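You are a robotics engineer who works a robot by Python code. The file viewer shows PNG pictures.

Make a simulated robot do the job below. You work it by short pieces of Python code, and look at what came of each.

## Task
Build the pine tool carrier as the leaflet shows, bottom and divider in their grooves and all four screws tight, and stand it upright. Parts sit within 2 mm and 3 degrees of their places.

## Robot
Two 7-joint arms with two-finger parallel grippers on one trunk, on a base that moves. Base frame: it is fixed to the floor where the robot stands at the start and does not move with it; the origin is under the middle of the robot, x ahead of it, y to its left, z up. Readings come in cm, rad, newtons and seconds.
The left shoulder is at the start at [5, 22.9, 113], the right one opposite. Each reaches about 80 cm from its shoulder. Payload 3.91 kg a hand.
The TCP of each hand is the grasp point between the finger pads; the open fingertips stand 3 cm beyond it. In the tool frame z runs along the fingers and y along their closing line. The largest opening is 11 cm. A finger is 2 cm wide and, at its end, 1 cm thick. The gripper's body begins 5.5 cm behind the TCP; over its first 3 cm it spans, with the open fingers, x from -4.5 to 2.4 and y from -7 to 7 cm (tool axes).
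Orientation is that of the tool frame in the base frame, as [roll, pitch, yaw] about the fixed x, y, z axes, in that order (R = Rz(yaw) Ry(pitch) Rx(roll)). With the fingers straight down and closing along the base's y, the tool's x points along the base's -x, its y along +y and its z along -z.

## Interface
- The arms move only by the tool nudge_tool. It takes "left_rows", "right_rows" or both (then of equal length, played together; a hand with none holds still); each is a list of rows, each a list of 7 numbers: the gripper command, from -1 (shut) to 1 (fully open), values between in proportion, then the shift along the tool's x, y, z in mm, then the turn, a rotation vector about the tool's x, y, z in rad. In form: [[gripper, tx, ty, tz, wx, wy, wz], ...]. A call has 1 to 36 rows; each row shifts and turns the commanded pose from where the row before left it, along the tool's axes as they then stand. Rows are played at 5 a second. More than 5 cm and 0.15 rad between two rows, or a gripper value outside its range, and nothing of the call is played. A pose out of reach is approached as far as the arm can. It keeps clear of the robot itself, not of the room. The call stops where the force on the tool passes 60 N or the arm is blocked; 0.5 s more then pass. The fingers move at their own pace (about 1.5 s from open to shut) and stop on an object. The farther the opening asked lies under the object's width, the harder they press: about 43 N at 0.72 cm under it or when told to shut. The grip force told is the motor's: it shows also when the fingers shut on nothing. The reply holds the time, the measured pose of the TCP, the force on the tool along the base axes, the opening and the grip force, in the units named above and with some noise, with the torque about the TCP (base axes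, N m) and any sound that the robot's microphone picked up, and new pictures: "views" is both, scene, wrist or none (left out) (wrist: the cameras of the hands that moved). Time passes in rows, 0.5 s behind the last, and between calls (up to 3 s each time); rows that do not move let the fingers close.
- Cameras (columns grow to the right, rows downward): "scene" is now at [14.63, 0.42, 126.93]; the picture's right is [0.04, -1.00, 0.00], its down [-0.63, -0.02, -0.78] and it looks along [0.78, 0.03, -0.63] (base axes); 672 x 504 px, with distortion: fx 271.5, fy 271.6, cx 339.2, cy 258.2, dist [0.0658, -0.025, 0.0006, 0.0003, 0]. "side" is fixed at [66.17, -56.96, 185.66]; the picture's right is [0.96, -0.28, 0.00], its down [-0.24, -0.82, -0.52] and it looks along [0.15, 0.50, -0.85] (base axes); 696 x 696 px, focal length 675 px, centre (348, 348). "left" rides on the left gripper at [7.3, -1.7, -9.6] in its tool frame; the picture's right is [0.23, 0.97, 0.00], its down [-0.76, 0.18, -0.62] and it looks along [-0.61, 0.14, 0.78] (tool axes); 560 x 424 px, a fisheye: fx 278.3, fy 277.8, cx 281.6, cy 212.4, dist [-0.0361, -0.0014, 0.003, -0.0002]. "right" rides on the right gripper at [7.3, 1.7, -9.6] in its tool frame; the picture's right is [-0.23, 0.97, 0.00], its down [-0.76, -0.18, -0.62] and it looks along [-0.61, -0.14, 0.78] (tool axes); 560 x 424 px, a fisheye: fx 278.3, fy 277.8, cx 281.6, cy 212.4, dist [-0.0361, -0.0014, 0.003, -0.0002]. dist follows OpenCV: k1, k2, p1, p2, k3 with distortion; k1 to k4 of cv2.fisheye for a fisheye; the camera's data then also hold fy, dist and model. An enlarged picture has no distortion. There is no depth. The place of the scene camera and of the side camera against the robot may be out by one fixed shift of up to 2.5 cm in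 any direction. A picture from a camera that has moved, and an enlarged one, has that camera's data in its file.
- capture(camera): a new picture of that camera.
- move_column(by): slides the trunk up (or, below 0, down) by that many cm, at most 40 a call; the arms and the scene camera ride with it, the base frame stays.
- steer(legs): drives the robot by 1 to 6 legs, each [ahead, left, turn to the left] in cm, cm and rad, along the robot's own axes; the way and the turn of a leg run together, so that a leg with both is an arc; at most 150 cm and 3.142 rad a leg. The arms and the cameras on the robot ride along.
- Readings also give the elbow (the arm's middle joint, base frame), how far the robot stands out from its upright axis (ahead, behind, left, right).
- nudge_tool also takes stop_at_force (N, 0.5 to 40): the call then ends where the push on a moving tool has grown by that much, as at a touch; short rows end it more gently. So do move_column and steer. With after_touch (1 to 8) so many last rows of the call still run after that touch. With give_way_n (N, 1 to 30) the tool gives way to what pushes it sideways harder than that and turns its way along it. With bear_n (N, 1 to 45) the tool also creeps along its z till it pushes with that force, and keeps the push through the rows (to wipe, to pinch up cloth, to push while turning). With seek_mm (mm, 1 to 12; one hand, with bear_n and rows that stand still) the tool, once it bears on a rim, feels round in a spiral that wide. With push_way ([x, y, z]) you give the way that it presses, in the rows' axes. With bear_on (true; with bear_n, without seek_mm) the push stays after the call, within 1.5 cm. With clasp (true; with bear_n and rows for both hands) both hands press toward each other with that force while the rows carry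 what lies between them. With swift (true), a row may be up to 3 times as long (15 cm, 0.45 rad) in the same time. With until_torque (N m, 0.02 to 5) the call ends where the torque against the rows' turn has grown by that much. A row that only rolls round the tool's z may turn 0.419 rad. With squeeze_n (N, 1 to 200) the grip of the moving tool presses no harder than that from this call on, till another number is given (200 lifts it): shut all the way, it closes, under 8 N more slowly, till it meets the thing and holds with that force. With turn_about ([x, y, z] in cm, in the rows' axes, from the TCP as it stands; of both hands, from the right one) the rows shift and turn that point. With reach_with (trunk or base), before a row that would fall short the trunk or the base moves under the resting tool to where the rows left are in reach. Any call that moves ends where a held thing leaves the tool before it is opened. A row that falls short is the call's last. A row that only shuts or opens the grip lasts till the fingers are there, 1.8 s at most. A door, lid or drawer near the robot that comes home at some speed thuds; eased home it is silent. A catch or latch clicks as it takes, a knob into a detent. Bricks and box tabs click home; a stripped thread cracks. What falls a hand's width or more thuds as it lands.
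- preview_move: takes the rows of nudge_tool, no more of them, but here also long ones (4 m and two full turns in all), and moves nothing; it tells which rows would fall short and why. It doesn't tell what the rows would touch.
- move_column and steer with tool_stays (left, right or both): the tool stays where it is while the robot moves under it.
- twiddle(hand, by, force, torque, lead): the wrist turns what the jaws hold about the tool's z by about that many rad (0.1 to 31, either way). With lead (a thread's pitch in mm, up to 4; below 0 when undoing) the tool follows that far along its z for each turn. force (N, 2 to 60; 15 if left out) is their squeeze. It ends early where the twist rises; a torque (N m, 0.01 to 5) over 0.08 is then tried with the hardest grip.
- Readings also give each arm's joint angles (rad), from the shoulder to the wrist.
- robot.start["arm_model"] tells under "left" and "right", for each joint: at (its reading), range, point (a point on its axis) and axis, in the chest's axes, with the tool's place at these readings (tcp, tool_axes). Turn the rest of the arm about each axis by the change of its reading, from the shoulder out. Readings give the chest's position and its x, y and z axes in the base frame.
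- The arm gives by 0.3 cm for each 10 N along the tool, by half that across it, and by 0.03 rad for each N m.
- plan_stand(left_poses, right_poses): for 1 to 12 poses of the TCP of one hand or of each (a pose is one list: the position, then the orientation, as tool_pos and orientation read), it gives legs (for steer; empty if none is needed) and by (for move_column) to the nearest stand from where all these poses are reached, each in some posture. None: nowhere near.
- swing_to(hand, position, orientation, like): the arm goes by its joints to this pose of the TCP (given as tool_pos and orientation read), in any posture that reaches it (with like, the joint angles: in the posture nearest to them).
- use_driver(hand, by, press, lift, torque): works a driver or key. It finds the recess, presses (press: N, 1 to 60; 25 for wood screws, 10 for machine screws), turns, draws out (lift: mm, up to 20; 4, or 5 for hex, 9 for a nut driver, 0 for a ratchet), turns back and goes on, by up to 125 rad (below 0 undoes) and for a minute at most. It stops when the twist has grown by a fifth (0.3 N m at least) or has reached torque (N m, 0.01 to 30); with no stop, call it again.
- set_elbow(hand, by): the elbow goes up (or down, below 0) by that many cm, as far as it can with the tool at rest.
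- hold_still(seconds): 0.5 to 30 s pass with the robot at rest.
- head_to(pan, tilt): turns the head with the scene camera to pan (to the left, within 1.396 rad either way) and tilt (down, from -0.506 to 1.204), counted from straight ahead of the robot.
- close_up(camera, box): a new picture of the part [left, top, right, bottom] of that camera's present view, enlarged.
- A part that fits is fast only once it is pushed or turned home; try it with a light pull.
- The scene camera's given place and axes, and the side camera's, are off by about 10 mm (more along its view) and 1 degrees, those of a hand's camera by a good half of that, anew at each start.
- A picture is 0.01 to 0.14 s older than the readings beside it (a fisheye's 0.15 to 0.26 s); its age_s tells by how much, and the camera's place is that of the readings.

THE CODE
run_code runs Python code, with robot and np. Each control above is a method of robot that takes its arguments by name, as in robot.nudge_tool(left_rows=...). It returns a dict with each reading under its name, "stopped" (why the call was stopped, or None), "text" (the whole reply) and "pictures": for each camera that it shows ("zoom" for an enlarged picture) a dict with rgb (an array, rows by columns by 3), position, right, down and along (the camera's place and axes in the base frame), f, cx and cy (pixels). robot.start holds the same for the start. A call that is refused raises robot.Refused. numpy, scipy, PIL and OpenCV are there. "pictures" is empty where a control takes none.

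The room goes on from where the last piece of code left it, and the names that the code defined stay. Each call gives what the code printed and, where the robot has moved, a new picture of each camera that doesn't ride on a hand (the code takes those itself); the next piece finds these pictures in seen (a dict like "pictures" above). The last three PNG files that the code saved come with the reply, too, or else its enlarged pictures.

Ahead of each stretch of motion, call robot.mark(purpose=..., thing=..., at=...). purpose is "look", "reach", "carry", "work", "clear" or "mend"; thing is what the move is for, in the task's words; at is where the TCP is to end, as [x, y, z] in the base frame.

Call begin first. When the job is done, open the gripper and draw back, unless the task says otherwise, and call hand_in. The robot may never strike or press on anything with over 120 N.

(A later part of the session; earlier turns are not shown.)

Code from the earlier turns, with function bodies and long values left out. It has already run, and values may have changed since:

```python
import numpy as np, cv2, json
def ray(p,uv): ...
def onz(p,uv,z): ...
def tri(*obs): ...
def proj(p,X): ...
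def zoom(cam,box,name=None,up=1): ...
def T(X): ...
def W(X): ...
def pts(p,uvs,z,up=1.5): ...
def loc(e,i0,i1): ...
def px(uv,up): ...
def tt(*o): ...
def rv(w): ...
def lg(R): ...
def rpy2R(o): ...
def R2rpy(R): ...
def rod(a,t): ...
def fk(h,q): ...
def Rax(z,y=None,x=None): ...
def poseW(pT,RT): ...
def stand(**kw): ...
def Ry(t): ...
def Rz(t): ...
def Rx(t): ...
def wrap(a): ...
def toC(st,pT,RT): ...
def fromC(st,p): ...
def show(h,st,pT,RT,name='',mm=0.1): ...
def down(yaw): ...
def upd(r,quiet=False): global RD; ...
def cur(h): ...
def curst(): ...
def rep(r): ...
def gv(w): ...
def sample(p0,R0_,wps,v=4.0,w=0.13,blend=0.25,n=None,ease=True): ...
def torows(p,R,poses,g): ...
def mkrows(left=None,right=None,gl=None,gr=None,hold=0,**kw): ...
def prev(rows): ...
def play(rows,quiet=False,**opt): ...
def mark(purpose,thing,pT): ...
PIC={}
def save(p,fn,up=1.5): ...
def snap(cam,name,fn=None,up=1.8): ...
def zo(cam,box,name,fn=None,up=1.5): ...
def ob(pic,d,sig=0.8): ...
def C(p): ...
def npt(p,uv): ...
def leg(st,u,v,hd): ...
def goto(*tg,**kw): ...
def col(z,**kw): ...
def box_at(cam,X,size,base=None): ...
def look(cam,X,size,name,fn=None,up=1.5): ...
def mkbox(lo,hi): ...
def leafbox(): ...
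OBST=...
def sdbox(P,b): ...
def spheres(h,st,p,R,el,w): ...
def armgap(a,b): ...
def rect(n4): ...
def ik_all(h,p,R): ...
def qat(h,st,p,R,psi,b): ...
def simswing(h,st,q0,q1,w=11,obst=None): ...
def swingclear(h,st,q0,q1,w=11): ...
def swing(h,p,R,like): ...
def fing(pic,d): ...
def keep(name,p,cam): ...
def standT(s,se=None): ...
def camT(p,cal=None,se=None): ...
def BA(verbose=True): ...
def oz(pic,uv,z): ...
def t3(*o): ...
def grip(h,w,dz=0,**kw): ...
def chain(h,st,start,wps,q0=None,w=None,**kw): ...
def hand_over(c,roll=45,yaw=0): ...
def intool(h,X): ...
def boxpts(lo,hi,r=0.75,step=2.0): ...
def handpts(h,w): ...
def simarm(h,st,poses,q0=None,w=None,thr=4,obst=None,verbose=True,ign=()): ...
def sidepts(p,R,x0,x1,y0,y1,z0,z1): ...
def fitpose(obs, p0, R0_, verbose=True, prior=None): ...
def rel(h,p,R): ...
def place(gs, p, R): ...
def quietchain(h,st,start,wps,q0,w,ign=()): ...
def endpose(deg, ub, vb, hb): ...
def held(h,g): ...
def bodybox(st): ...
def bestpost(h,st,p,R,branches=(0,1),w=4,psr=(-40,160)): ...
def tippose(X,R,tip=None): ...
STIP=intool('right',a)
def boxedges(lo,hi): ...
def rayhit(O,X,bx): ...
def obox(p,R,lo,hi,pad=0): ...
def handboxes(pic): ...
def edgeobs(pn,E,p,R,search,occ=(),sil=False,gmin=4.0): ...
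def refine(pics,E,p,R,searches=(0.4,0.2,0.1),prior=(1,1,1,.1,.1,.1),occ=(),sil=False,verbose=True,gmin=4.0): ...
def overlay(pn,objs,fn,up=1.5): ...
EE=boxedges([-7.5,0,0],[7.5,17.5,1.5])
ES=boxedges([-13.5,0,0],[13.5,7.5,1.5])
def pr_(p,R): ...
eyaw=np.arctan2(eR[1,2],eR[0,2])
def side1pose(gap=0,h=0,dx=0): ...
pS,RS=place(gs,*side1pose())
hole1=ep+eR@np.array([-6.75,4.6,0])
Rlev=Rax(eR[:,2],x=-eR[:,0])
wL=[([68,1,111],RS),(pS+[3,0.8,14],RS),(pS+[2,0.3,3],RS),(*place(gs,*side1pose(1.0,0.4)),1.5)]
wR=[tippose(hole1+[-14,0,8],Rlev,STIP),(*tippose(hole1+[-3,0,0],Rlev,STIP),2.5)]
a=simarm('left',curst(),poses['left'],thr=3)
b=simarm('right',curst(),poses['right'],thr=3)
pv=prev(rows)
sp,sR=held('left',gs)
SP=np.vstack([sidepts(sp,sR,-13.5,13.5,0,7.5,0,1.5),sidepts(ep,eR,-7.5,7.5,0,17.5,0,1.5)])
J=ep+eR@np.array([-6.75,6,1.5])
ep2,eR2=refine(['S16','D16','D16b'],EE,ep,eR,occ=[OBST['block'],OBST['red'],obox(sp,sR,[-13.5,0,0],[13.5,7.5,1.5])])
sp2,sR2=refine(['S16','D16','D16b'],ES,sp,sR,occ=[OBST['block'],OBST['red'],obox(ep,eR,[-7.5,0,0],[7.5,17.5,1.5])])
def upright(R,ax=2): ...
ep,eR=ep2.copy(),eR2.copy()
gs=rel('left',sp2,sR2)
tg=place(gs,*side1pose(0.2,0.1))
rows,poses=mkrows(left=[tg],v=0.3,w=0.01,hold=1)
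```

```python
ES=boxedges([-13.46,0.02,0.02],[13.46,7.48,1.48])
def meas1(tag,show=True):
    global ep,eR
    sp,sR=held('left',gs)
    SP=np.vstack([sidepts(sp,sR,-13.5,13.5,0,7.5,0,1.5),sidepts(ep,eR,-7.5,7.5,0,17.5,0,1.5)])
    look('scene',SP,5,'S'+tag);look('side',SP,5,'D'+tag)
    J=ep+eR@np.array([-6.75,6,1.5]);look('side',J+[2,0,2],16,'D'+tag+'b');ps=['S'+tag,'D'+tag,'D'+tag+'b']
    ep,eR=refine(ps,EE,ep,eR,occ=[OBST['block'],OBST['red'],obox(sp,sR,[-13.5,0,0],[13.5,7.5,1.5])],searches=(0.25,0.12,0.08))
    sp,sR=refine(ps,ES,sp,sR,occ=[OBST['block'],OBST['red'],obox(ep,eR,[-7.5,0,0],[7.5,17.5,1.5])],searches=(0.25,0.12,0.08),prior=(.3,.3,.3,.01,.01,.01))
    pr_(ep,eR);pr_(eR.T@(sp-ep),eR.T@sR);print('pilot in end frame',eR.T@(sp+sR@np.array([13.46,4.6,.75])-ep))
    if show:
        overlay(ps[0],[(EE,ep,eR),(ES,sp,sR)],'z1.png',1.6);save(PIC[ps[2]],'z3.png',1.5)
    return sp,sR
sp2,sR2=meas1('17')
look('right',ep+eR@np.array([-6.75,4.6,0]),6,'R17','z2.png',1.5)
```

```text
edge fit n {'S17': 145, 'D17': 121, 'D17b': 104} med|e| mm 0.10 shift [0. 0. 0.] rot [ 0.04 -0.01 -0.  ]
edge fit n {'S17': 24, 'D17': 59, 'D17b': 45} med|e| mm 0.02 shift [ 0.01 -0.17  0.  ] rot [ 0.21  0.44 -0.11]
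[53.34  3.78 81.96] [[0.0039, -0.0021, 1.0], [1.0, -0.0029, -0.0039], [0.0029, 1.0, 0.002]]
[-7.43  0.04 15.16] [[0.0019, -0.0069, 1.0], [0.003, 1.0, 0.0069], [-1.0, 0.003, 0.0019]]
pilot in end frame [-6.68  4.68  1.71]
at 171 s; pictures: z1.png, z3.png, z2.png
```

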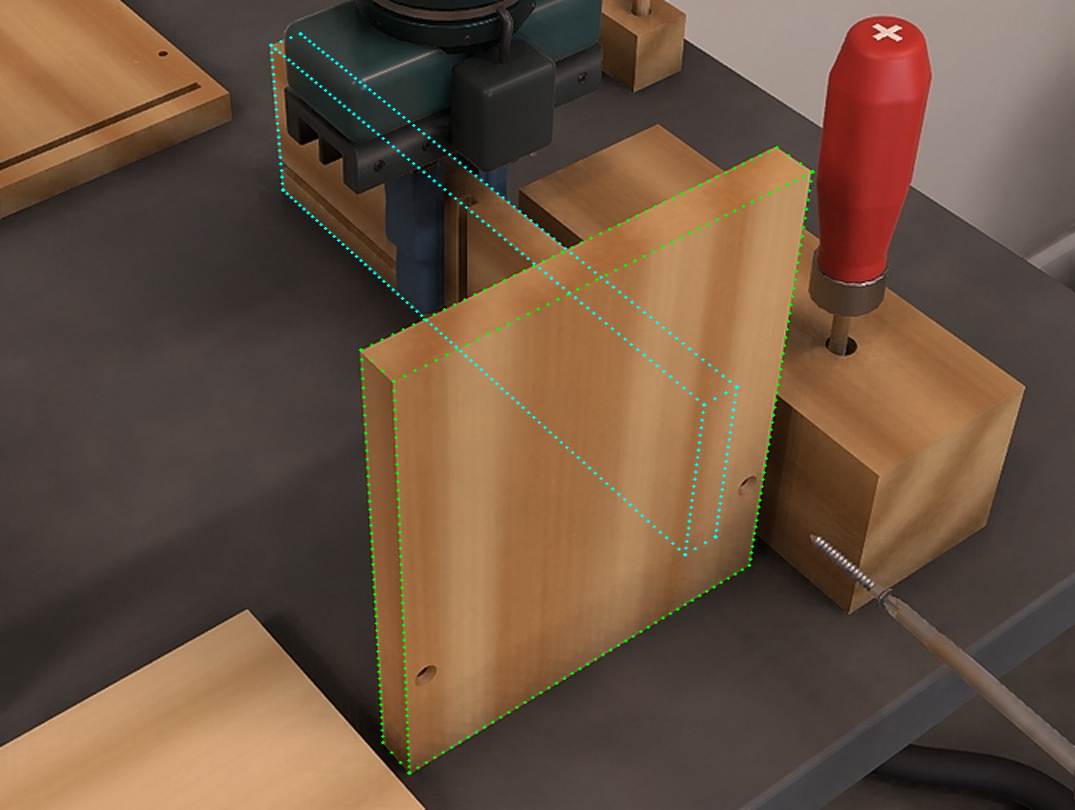

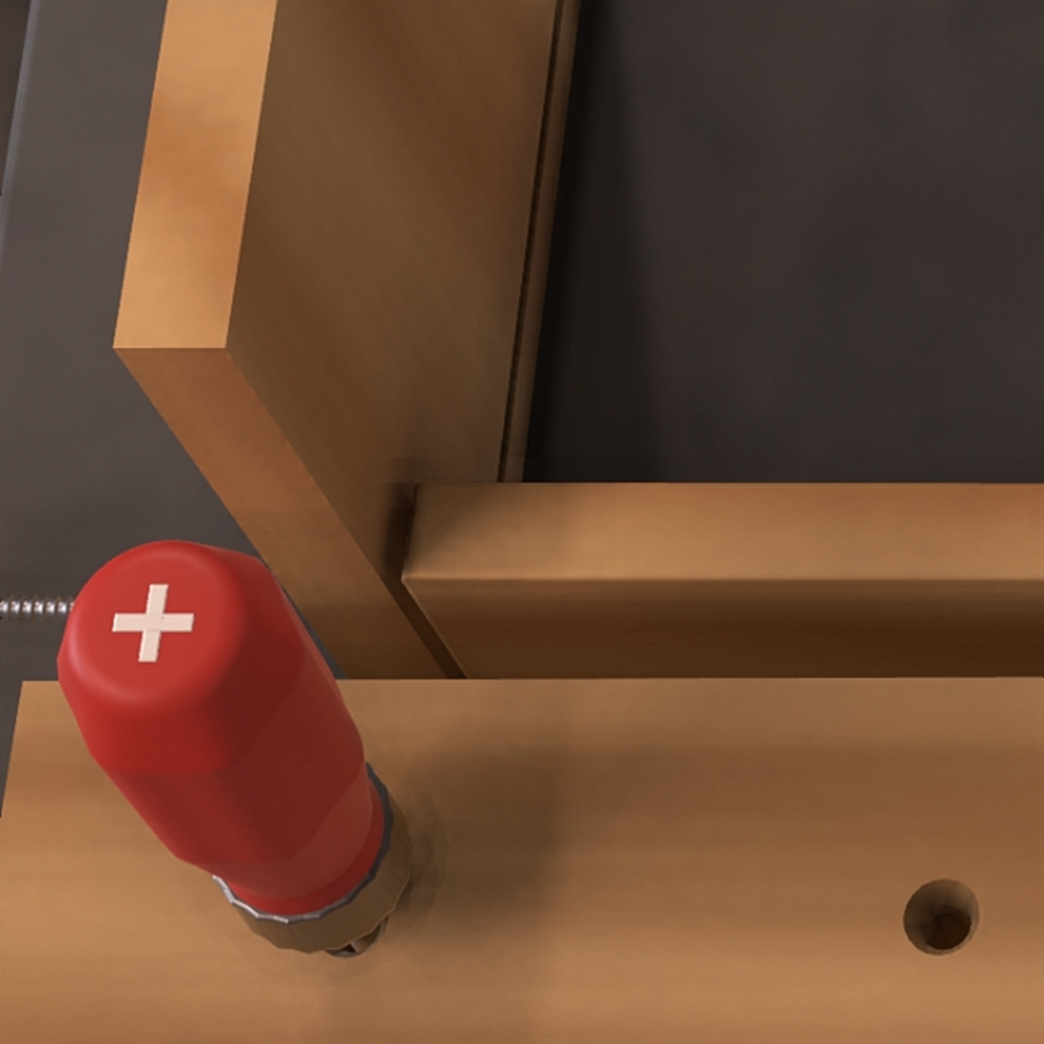

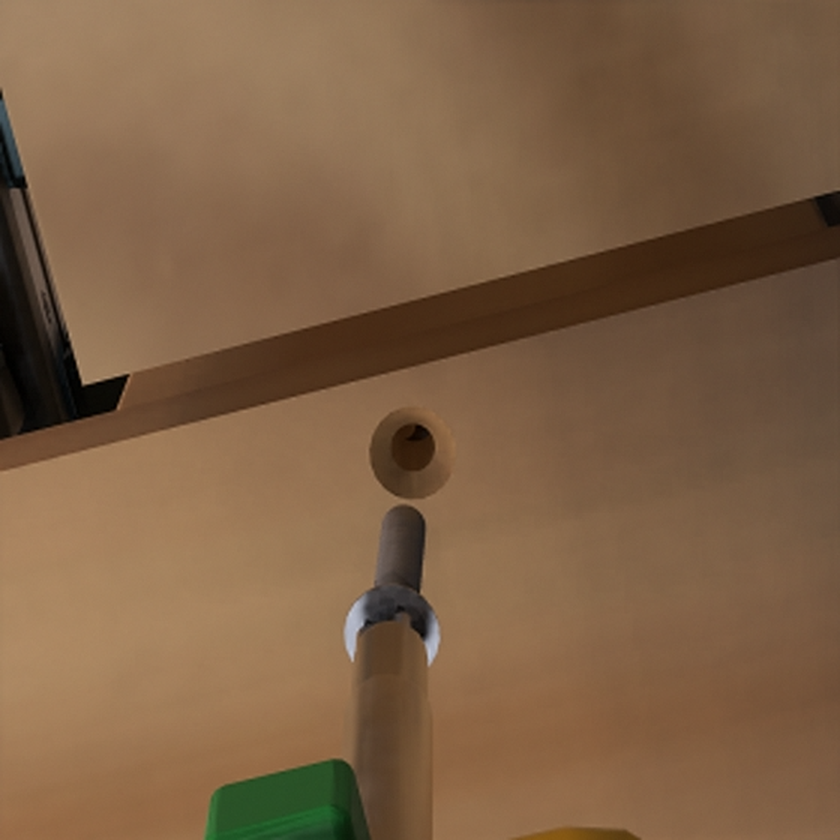

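```python
gs=rel('left',sp2,sR2)
tg=place(gs,*side1pose(0.0,0.0))
print(tg[0]-cur('left')[0],np.degrees(lg(tg[1]@cur('left')[1].T)))
rows,poses=mkrows(left=[tg],v=0.1,w=0.005,hold=1)
mark('work','second side panel (hold against the end panel)',tg[0])
r=play(rows,quiet=True)
r=play({'left_rows':[[-1,0,0,0,0,0,0]]*7},bear_n=25,bear_on=True)
```

```text
[-0.17 -0.04 -0.04] [-0.4  -0.17  0.11]
t 173.8 stopped: None | stand [ 14.1  39.7 -79.9 121.1]
 L p[70.4  -3.17 86.64] z[0.007, 0.004, -1.0] x[1.0, -0.004, 0.007] w1.48 g43.3 F[ 0.84  4.3  23.2 ] M[ 0.13 -0.06 -0.03]
    q[ 1.18  0.94 -1.43  0.99  1.47 -1.3  -1.71] el[ 64.  25. 114.]
 R p[29.77 -2.93 86.71] z[1.0, -0.005, 0.004] x[-0.005, -1.0, 0.004] w4.17 g42.9 F[ 1.17  0.65 -3.5 ] M[-0.03  0.06  0.01]
    q[ 0.8   0.39 -1.55  1.27  0.2   0.56 -0.93] el[-13.   8. 100.]
  > left joints allow a turn about the tool's z of: [1.222, -4.712]
at 174 s; pictures: scene, side
```

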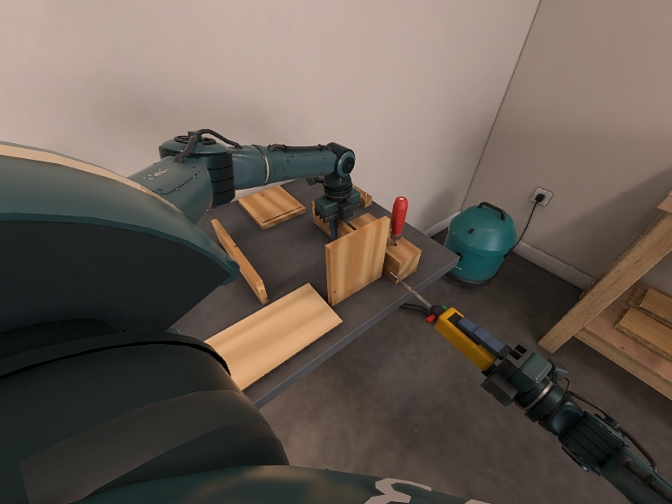

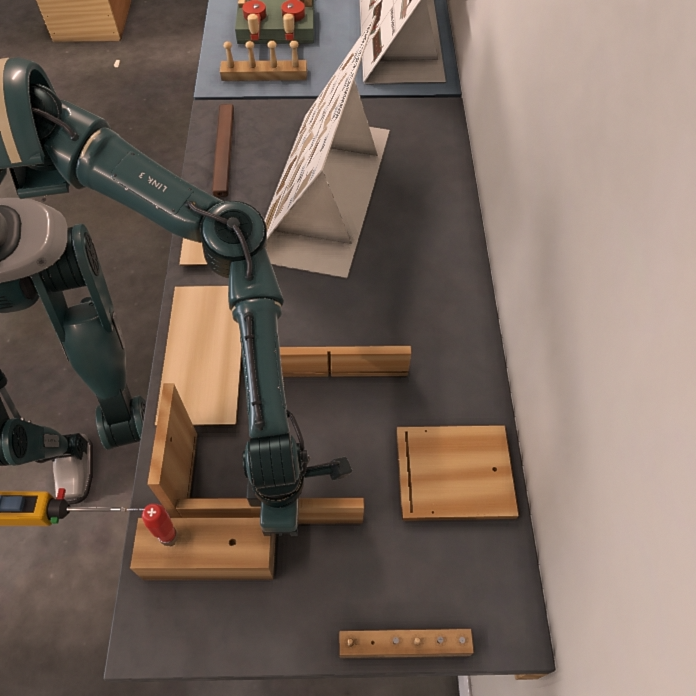

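```python
sp2,sR2=meas1('18')
X=ep+eR@np.array([-6.75,4.6,-1.5])
look('right',X,5,'R18','z2.png',1.5);look('scene',X,7,'S18c','z1.png',1.5)
```

```text
edge fit n {'S18': 148, 'D18': 119, 'D18b': 97} med|e| mm 0.11 shift [-0.   -0.01 -0.  ] rot [-0.04  0.    0.01]
edge fit n {'S18': 26, 'D18': 58, 'D18b': 41} med|e| mm 0.10 shift [0.03 0.14 0.04] rot [ 0.   -0.21 -0.  ]
[53.34  3.77 81.96] [[0.0037, -0.002, 1.0], [1.0, -0.0022, -0.0037], [0.0022, 1.0, 0.002]]
[-7.47 -0.06 15.03] [[-0.0009, -0.0026, 1.0], [-0.0027, 1.0, 0.0026], [-1.0, -0.0027, -0.0009]]
pilot in end frame [-6.74  4.51  1.56]
at 174 s; pictures: z3.png, z2.png, z1.png
```

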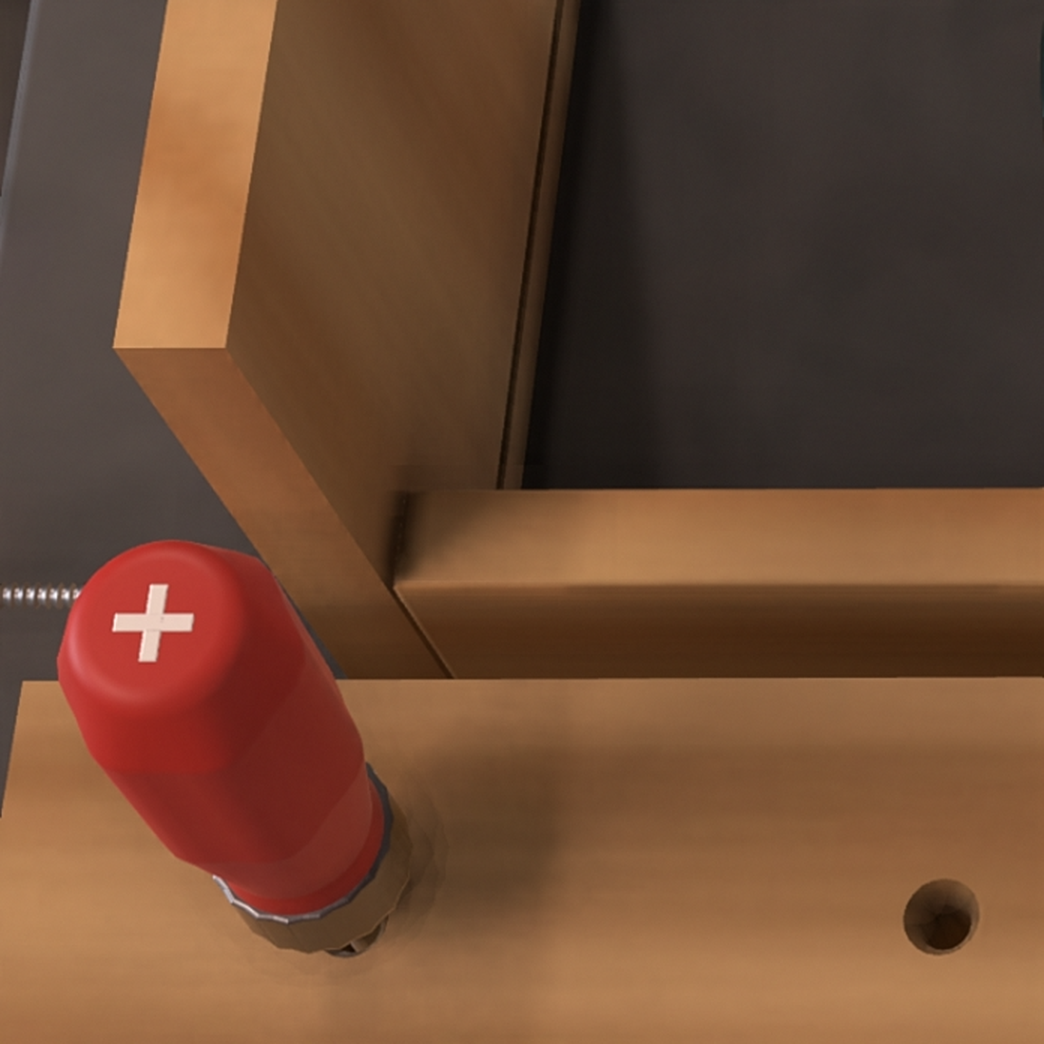

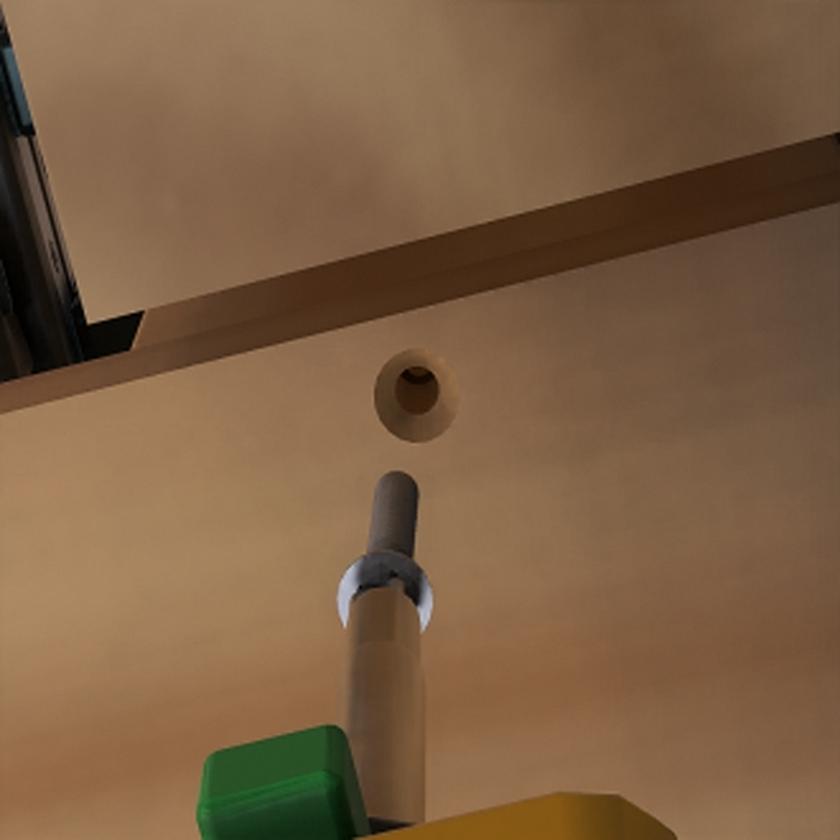

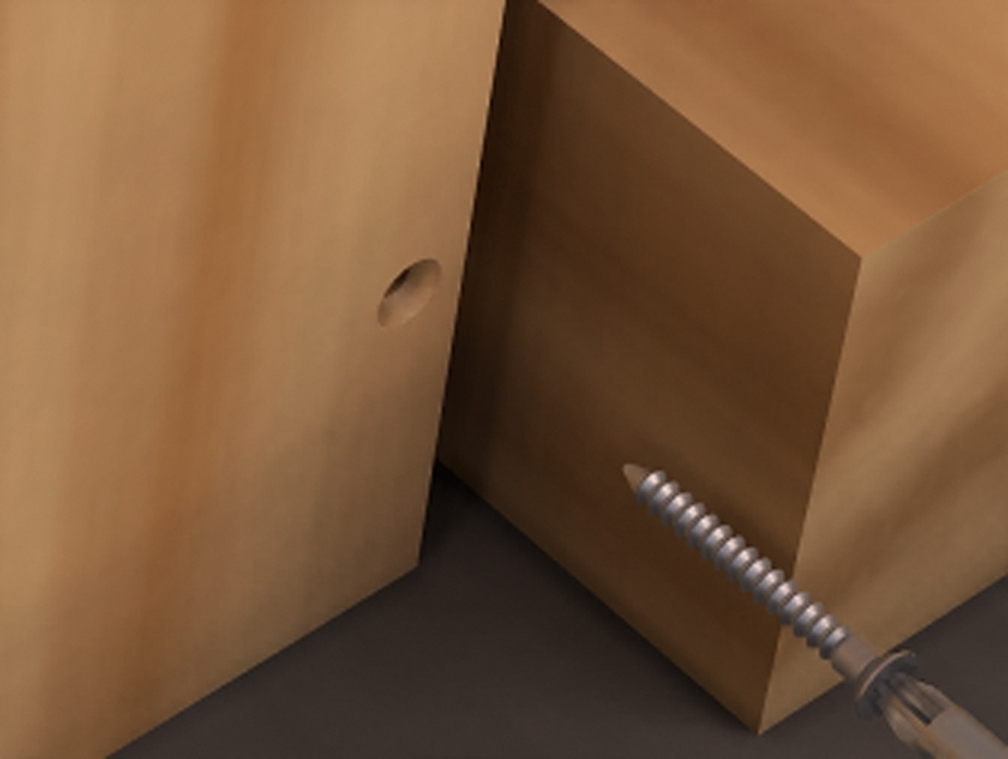

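```python
a,ra=t3(('R18',(397,486)),('S18c',(624,466)));b,rb=t3(('R18',(417,395)),('S18c',(409,292)));print(a,ra,b,rb,'tip-hole in end frame',eR.T@(a-b),intool('right',a),eR.T@(b-ep))
STIP=intool('right',a)
Rlev=Rax(upright(eR)[:,2],x=[0,-1,0])
tg=tippose(b-0.5*Rlev[:,2],Rlev,STIP);print(tg[0]-cur('right')[0],np.degrees(lg(tg[1]@cur('right')[1].T)))
rows,poses=mkrows(right=[tg],v=0.8,hold=1)
mark('carry','first screw',tg[0])
r=play(rows)
```

```text
[50.26 -2.98 86.73] [0.03, 0.03] [53.32 -3.04 86.56] [0.03, 0.03] tip-hole in end frame [ 0.05  0.18 -3.06] [-0.05  0.06 20.48] [-6.8   4.61  0.01]
[ 2.56 -0.09 -0.1 ] [0.23 0.22 0.07]
t 176.0 stopped: None | stand [ 14.1  39.7 -79.9 121.1]
 L p[70.4  -3.18 86.63] z[0.007, 0.004, -1.0] x[1.0, -0.004, 0.007] w1.48 g42.6 F[ 0.54  4.63 23.4 ] M[ 0.13 -0.11 -0.04]
    q[ 1.18  0.94 -1.43  0.99  1.47 -1.3  -1.71] el[ 65.  25. 114.]
 R p[32.52 -3.23 86.5 ] z[1.0, -0.002, -0.001] x[-0.002, -1.0, -0.0] w4.17 g42.8 F[ 0.4 -0.3 -3. ] M[-0.02  0.05  0.01]
    q[ 0.81  0.3  -1.55  1.19  0.2   0.56 -0.92] el[-11.   8. 100.]
  > right joints allow a turn about the tool's z of: [4.363, -2.793]
at 176 s; pictures: scene, side
```

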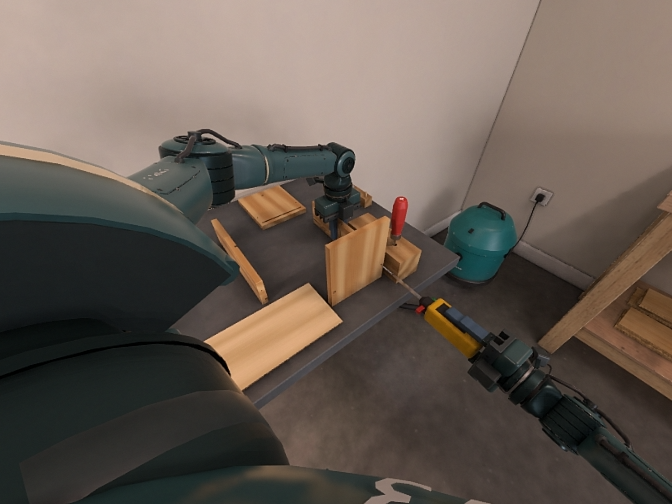

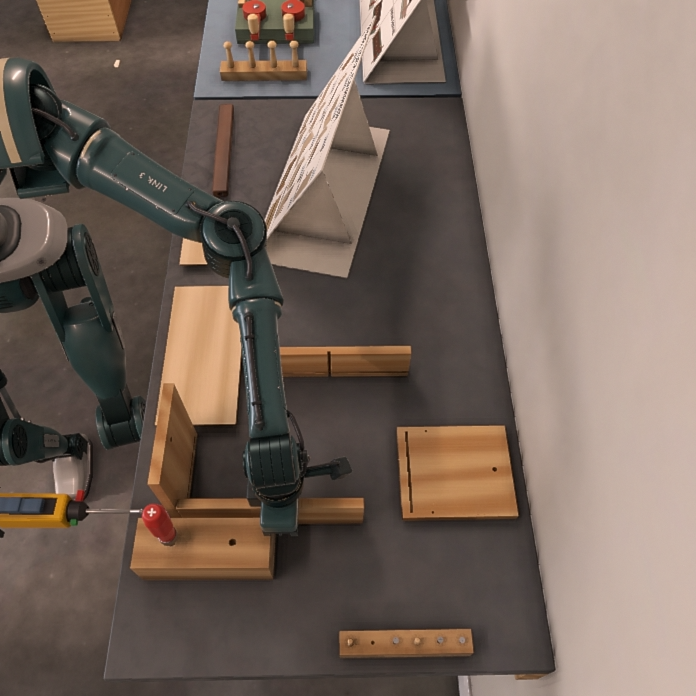

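```python
X=ep+eR@np.array([-6.75,4.6,-0.8])
look('right',X,4,'R19','z2.png',1.5);look('scene',X,5,'S19c','z1.png',1.5);look('side',X+[-4,0,2],18,'D19','z3.png',1.2)
```

```text
at 176 s; pictures: z2.png, z1.png, z3.png
```

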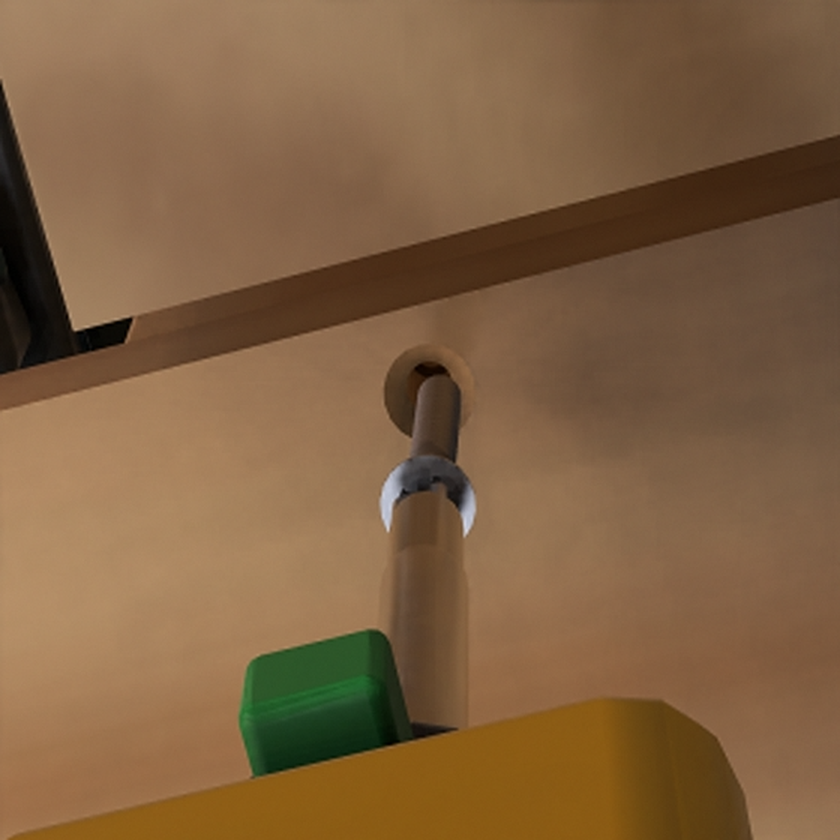

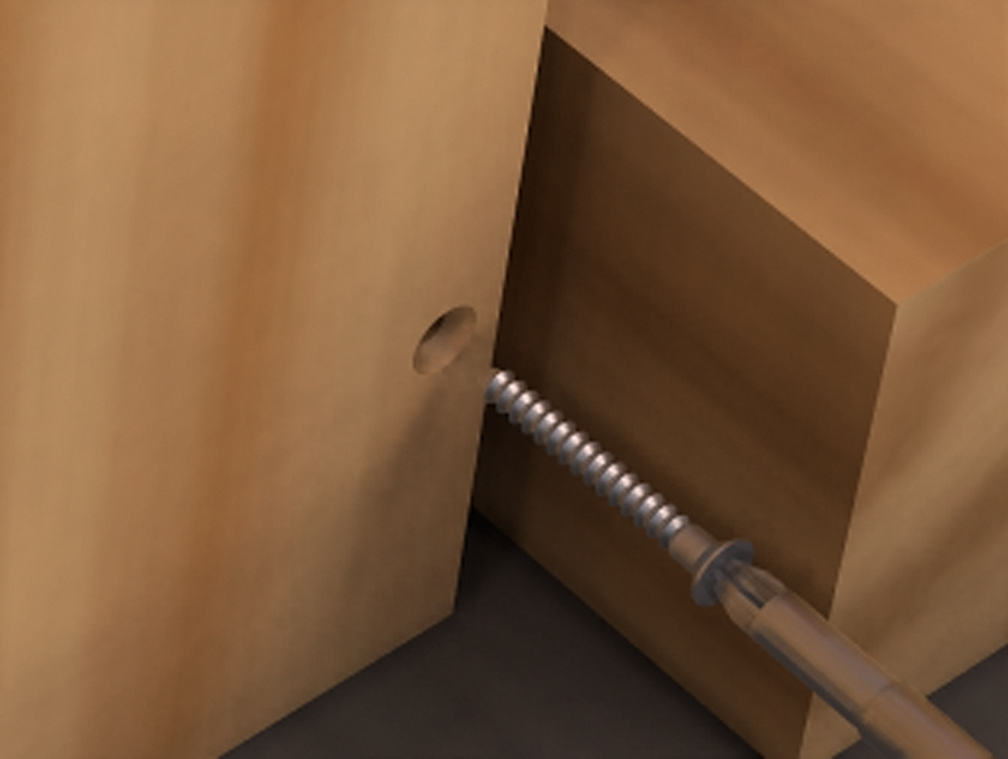

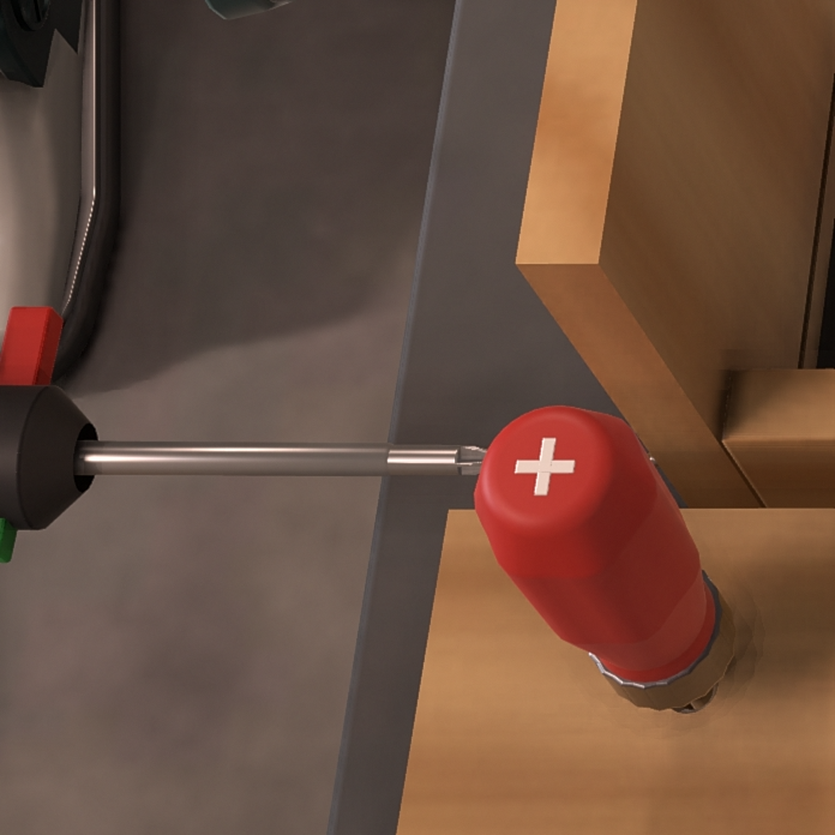

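```python
a,ra=t3(('R19',(440,390)),('S19c',(469,361)));b,rb=t3(('R19',(430,391)),('S19c',(444,340)));d=eR.T@(a-b);print(ra,rb,'tip-hole in end frame',d)
p,R=cur('right');mv=-eR@np.array([d[0],d[1],0])
mark('work','first screw',p+[4,0,0])
r=play(mkrows(right=[(p+mv,R)],v=0.2)[0],quiet=True)
r=upd(robot.use_driver(hand='right',by=125,press=25,lift=15))
```

```text
[0.01, 0.01] [0.02, 0.02] tip-hole in end frame [-0.07 -0.1  -0.3 ]
t 207.5 stopped: the driver has come to a stand: the screw is home, or wants a harder push | stand [ 14.2  39.7 -79.9 121.2]
 L p[70.98 -3.12 86.57] z[0.006, -0.001, -1.0] x[1.0, -0.003, 0.006] w1.48 g42.8 F[11.62 -1.33 22.9 ] M[ 0.23  0.08 -0.04]
    q[ 1.18  0.94 -1.42  0.97  1.47 -1.3  -1.72] el[ 65.  25. 114.]
 R p[36.84 -3.07 86.54] z[1.0, -0.006, 0.005] x[-0.006, -1.0, 0.029] w4.17 g42.8 F[ 0.61  1.11 -3.2 ] M[ 0.   -0.07  0.  ]
    q[ 0.79  0.17 -1.51  1.07  0.13  0.55 -0.91] el[ -7.   8. 100.]
  > turned: 0.0
  > stopped: the driver has come to a stand: the screw is home, or wants a harder push
at 208 s; pictures: scene, side
```

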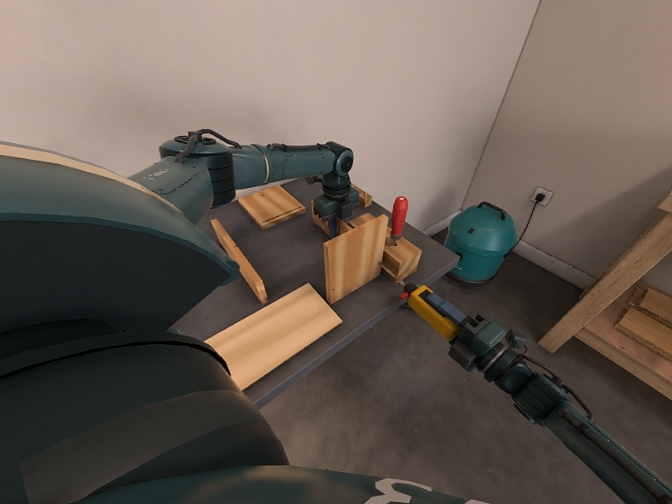

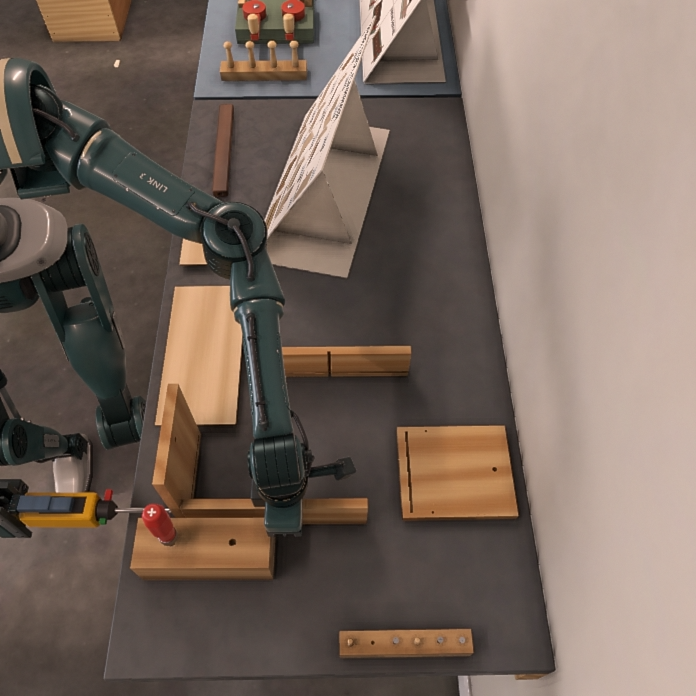

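```python
X=ep+eR@np.array([-6.75,4.6,-0.8])
look('right',X,6,'R20','z2.png',1.5);look('scene',X,9,'S20c','z1.png',1.5);look('side',X+[3,0,4],18,'D20','z3.png',1.4)
```

```text
at 208 s; pictures: z2.png, z1.png, z3.png
```

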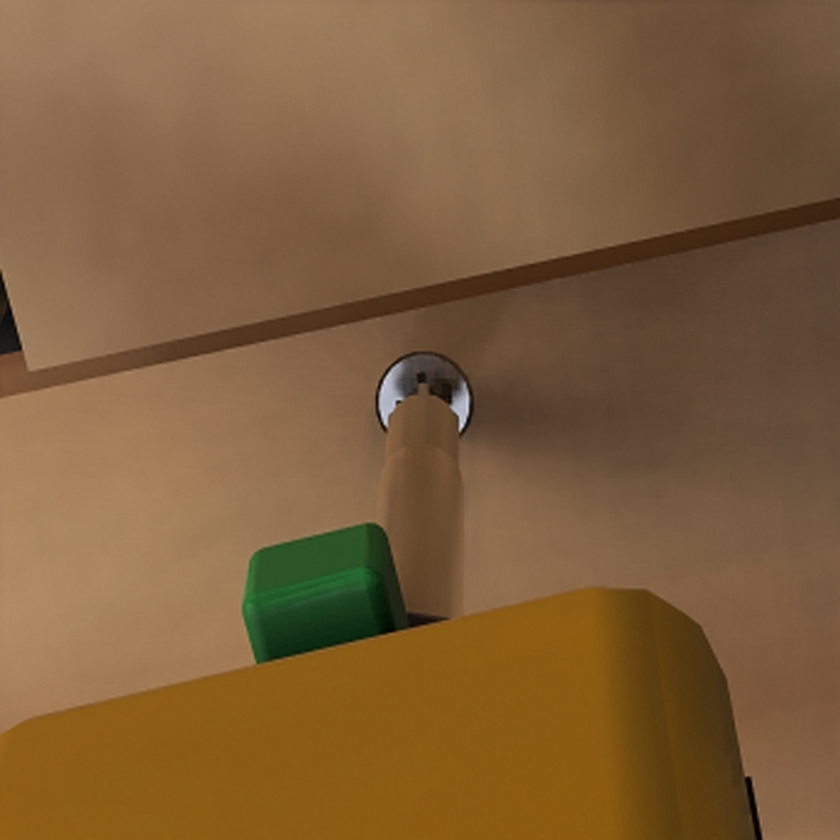

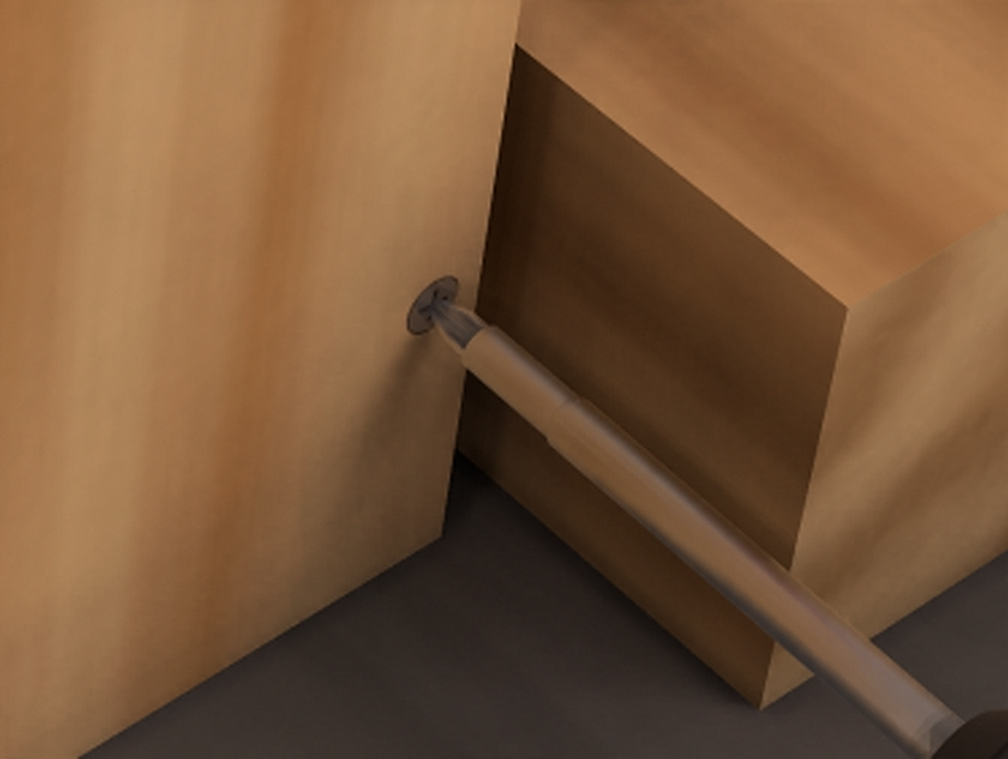

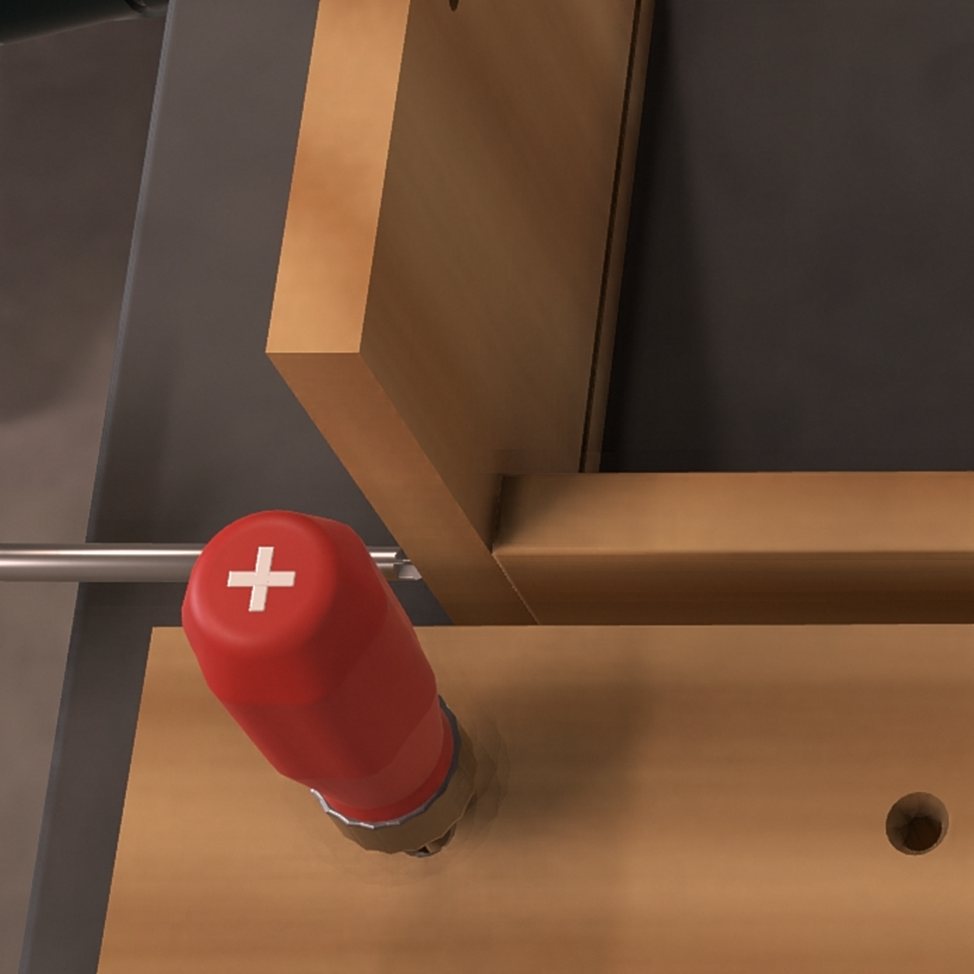

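```python
ep=ep+np.array([0.62,0,0])
sp2,sR2=meas1('21')
print(r['text'])
```

```text
edge fit n {'S21': 150, 'D21': 125, 'D21b': 111} med|e| mm 0.12 shift [-0.   -0.04  0.01] rot [ 0.02 -0.01 -0.03]
edge fit n {'S21': 21, 'D21': 59, 'D21b': 45} med|e| mm 0.11 shift [0.01 0.02 0.09] rot [ 0.09 -0.29  0.04]
[53.96  3.72 81.96] [[0.0042, -0.0022, 1.0], [1.0, -0.0027, -0.0043], [0.0027, 1.0, 0.0022]]
[-7.51 -0.07 14.98] [[-0.0032, 0.0004, 1.0], [-0.0028, 1.0, -0.0004], [-1.0, -0.0028, -0.0032]]
pilot in end frame [-6.8   4.49  1.5 ]
clock: 207.5
left_tool_pos: [67.32, -22.7, 86.57]
left_orientation: [3.141, -0.006, -0.284]
left_force: [10.8, -4.5, 22.9]
left_still pressing with: 25
left_wrist_torque: [0.24, 0.01, -0.04]
left_width: 1.48
left_gripper_force: 42.8
left_joint angles: [1.176, 0.942, -1.422, 0.972, 1.47, -1.299, -1.723]
left_elbow: [69.06, 5.79, 113.83]
right_tool_pos: [34.54, -13.18, 86.54]
right_orientation: [-1.566, -0.029, -1.858]
right_force: [0.9, 0.9, -3.2]
right_wrist_torque: [-0.02, -0.07, 0.0]
right_width: 4.17
right_gripper_force: 42.8
right_joint angles: [0.792, 0.173, -1.506, 1.072, 0.129, 0.546, -0.906]
right_elbow: [-4.03, 9.78, 99.65]
trunk travel left (down, up): [-43.1, 7.2]
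robot x, y, heading: [24.57, 34.1, -1.675]
stands out: [58.2, 29.5, 58.2, 32.8]
chest position: [24.66, 34.21, 121.15]
chest axes: [[-0.1016, -0.9948, 0.0015], [0.9948, -0.1016, 0.0008], [-0.0007, 0.0016, 1.0]]
head pan, tilt: [0.75, 0.801]
turned: 0.0
stopped: the driver has come to a stand: the screw is home, or wants a harder push
at 208 s; pictures: z1.png, z3.png
```

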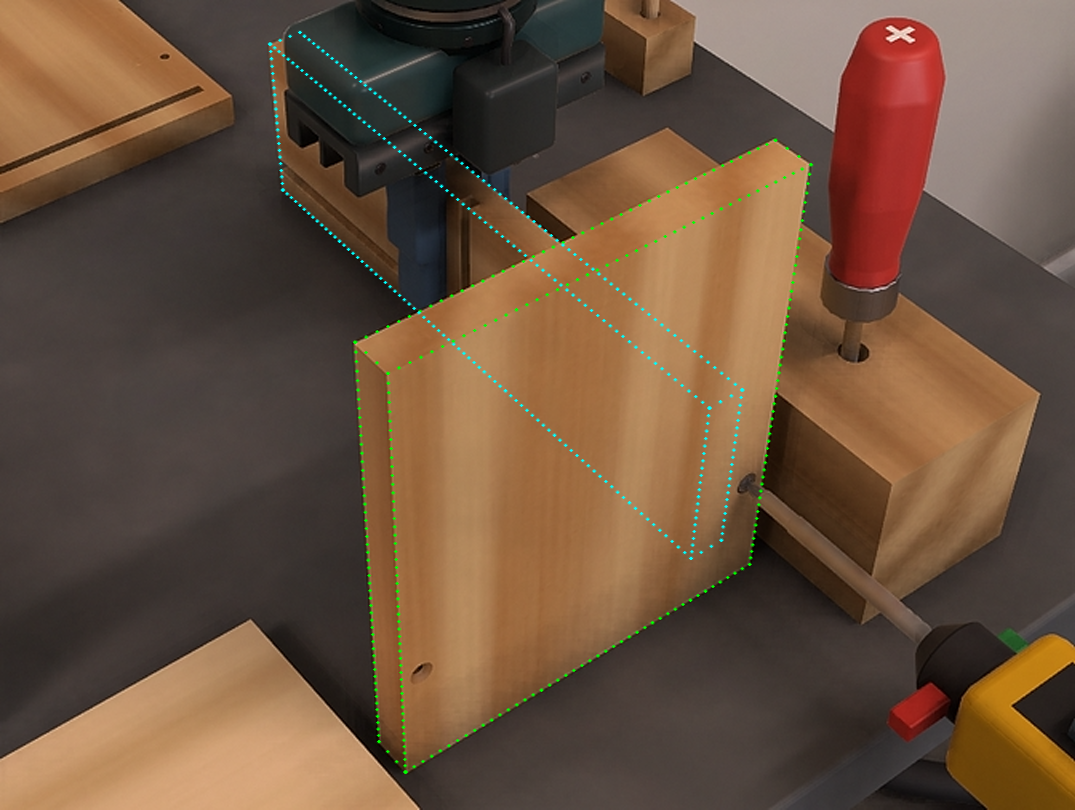

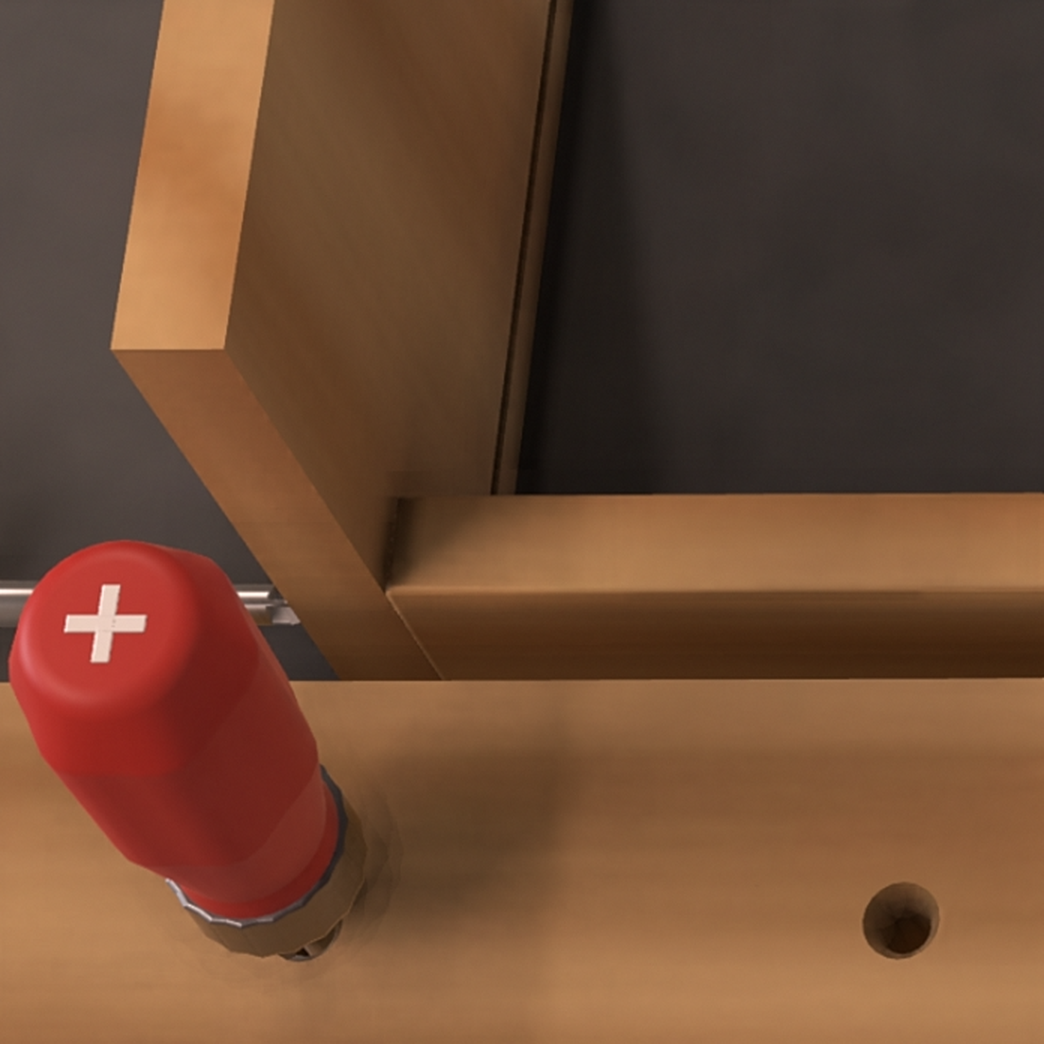

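```python
p,R=cur('right');pl_,Rl_=cur('left')
mark('work','first joint (light pull to check)',pl_+[0,0,0.6])
r=play({'right_rows':[[-1,0,0,-8,0,0,0]]*2+[[-1,0,0,0,0,0,0]]*3,'left_rows':[[-1,2,0,-2,0,0,0],[-1,2,0,-4,0,0,0],[-1,0,0,-4,0,0,0],[-1,0,0,-4,0,0,0],[-1,0,0,0,0,0,0]]})
```

```text
t 209.4 stopped: None | stand [ 14.4  39.6 -79.9 121.2]
 L p[70.86 -3.04 86.77] z[0.008, 0.002, -1.0] x[1.0, -0.009, 0.008] w1.48 g42.7 F[ 0.78 -0.19 -2.3 ] M[-0.15 -0.25 -0.01]
    q[ 1.18  0.95 -1.42  1.    1.46 -1.3  -1.71] el[ 65.  25. 114.]
 R p[35.17 -3.13 86.41] z[1.0, -0.006, -0.003] x[-0.006, -1.0, 0.028] w4.17 g42.7 F[ 0.32 -0.01 -2.6 ] M[-0.01  0.09  0.  ]
    q[ 0.79  0.23 -1.51  1.13  0.12  0.54 -0.9 ] el[ -8.   8. 100.]
  > left joints allow a turn about the tool's z of: [1.222, -4.712]
  > right joints allow a turn about the tool's z of: [4.363, -2.618]
at 209 s; pictures: scene, side
```

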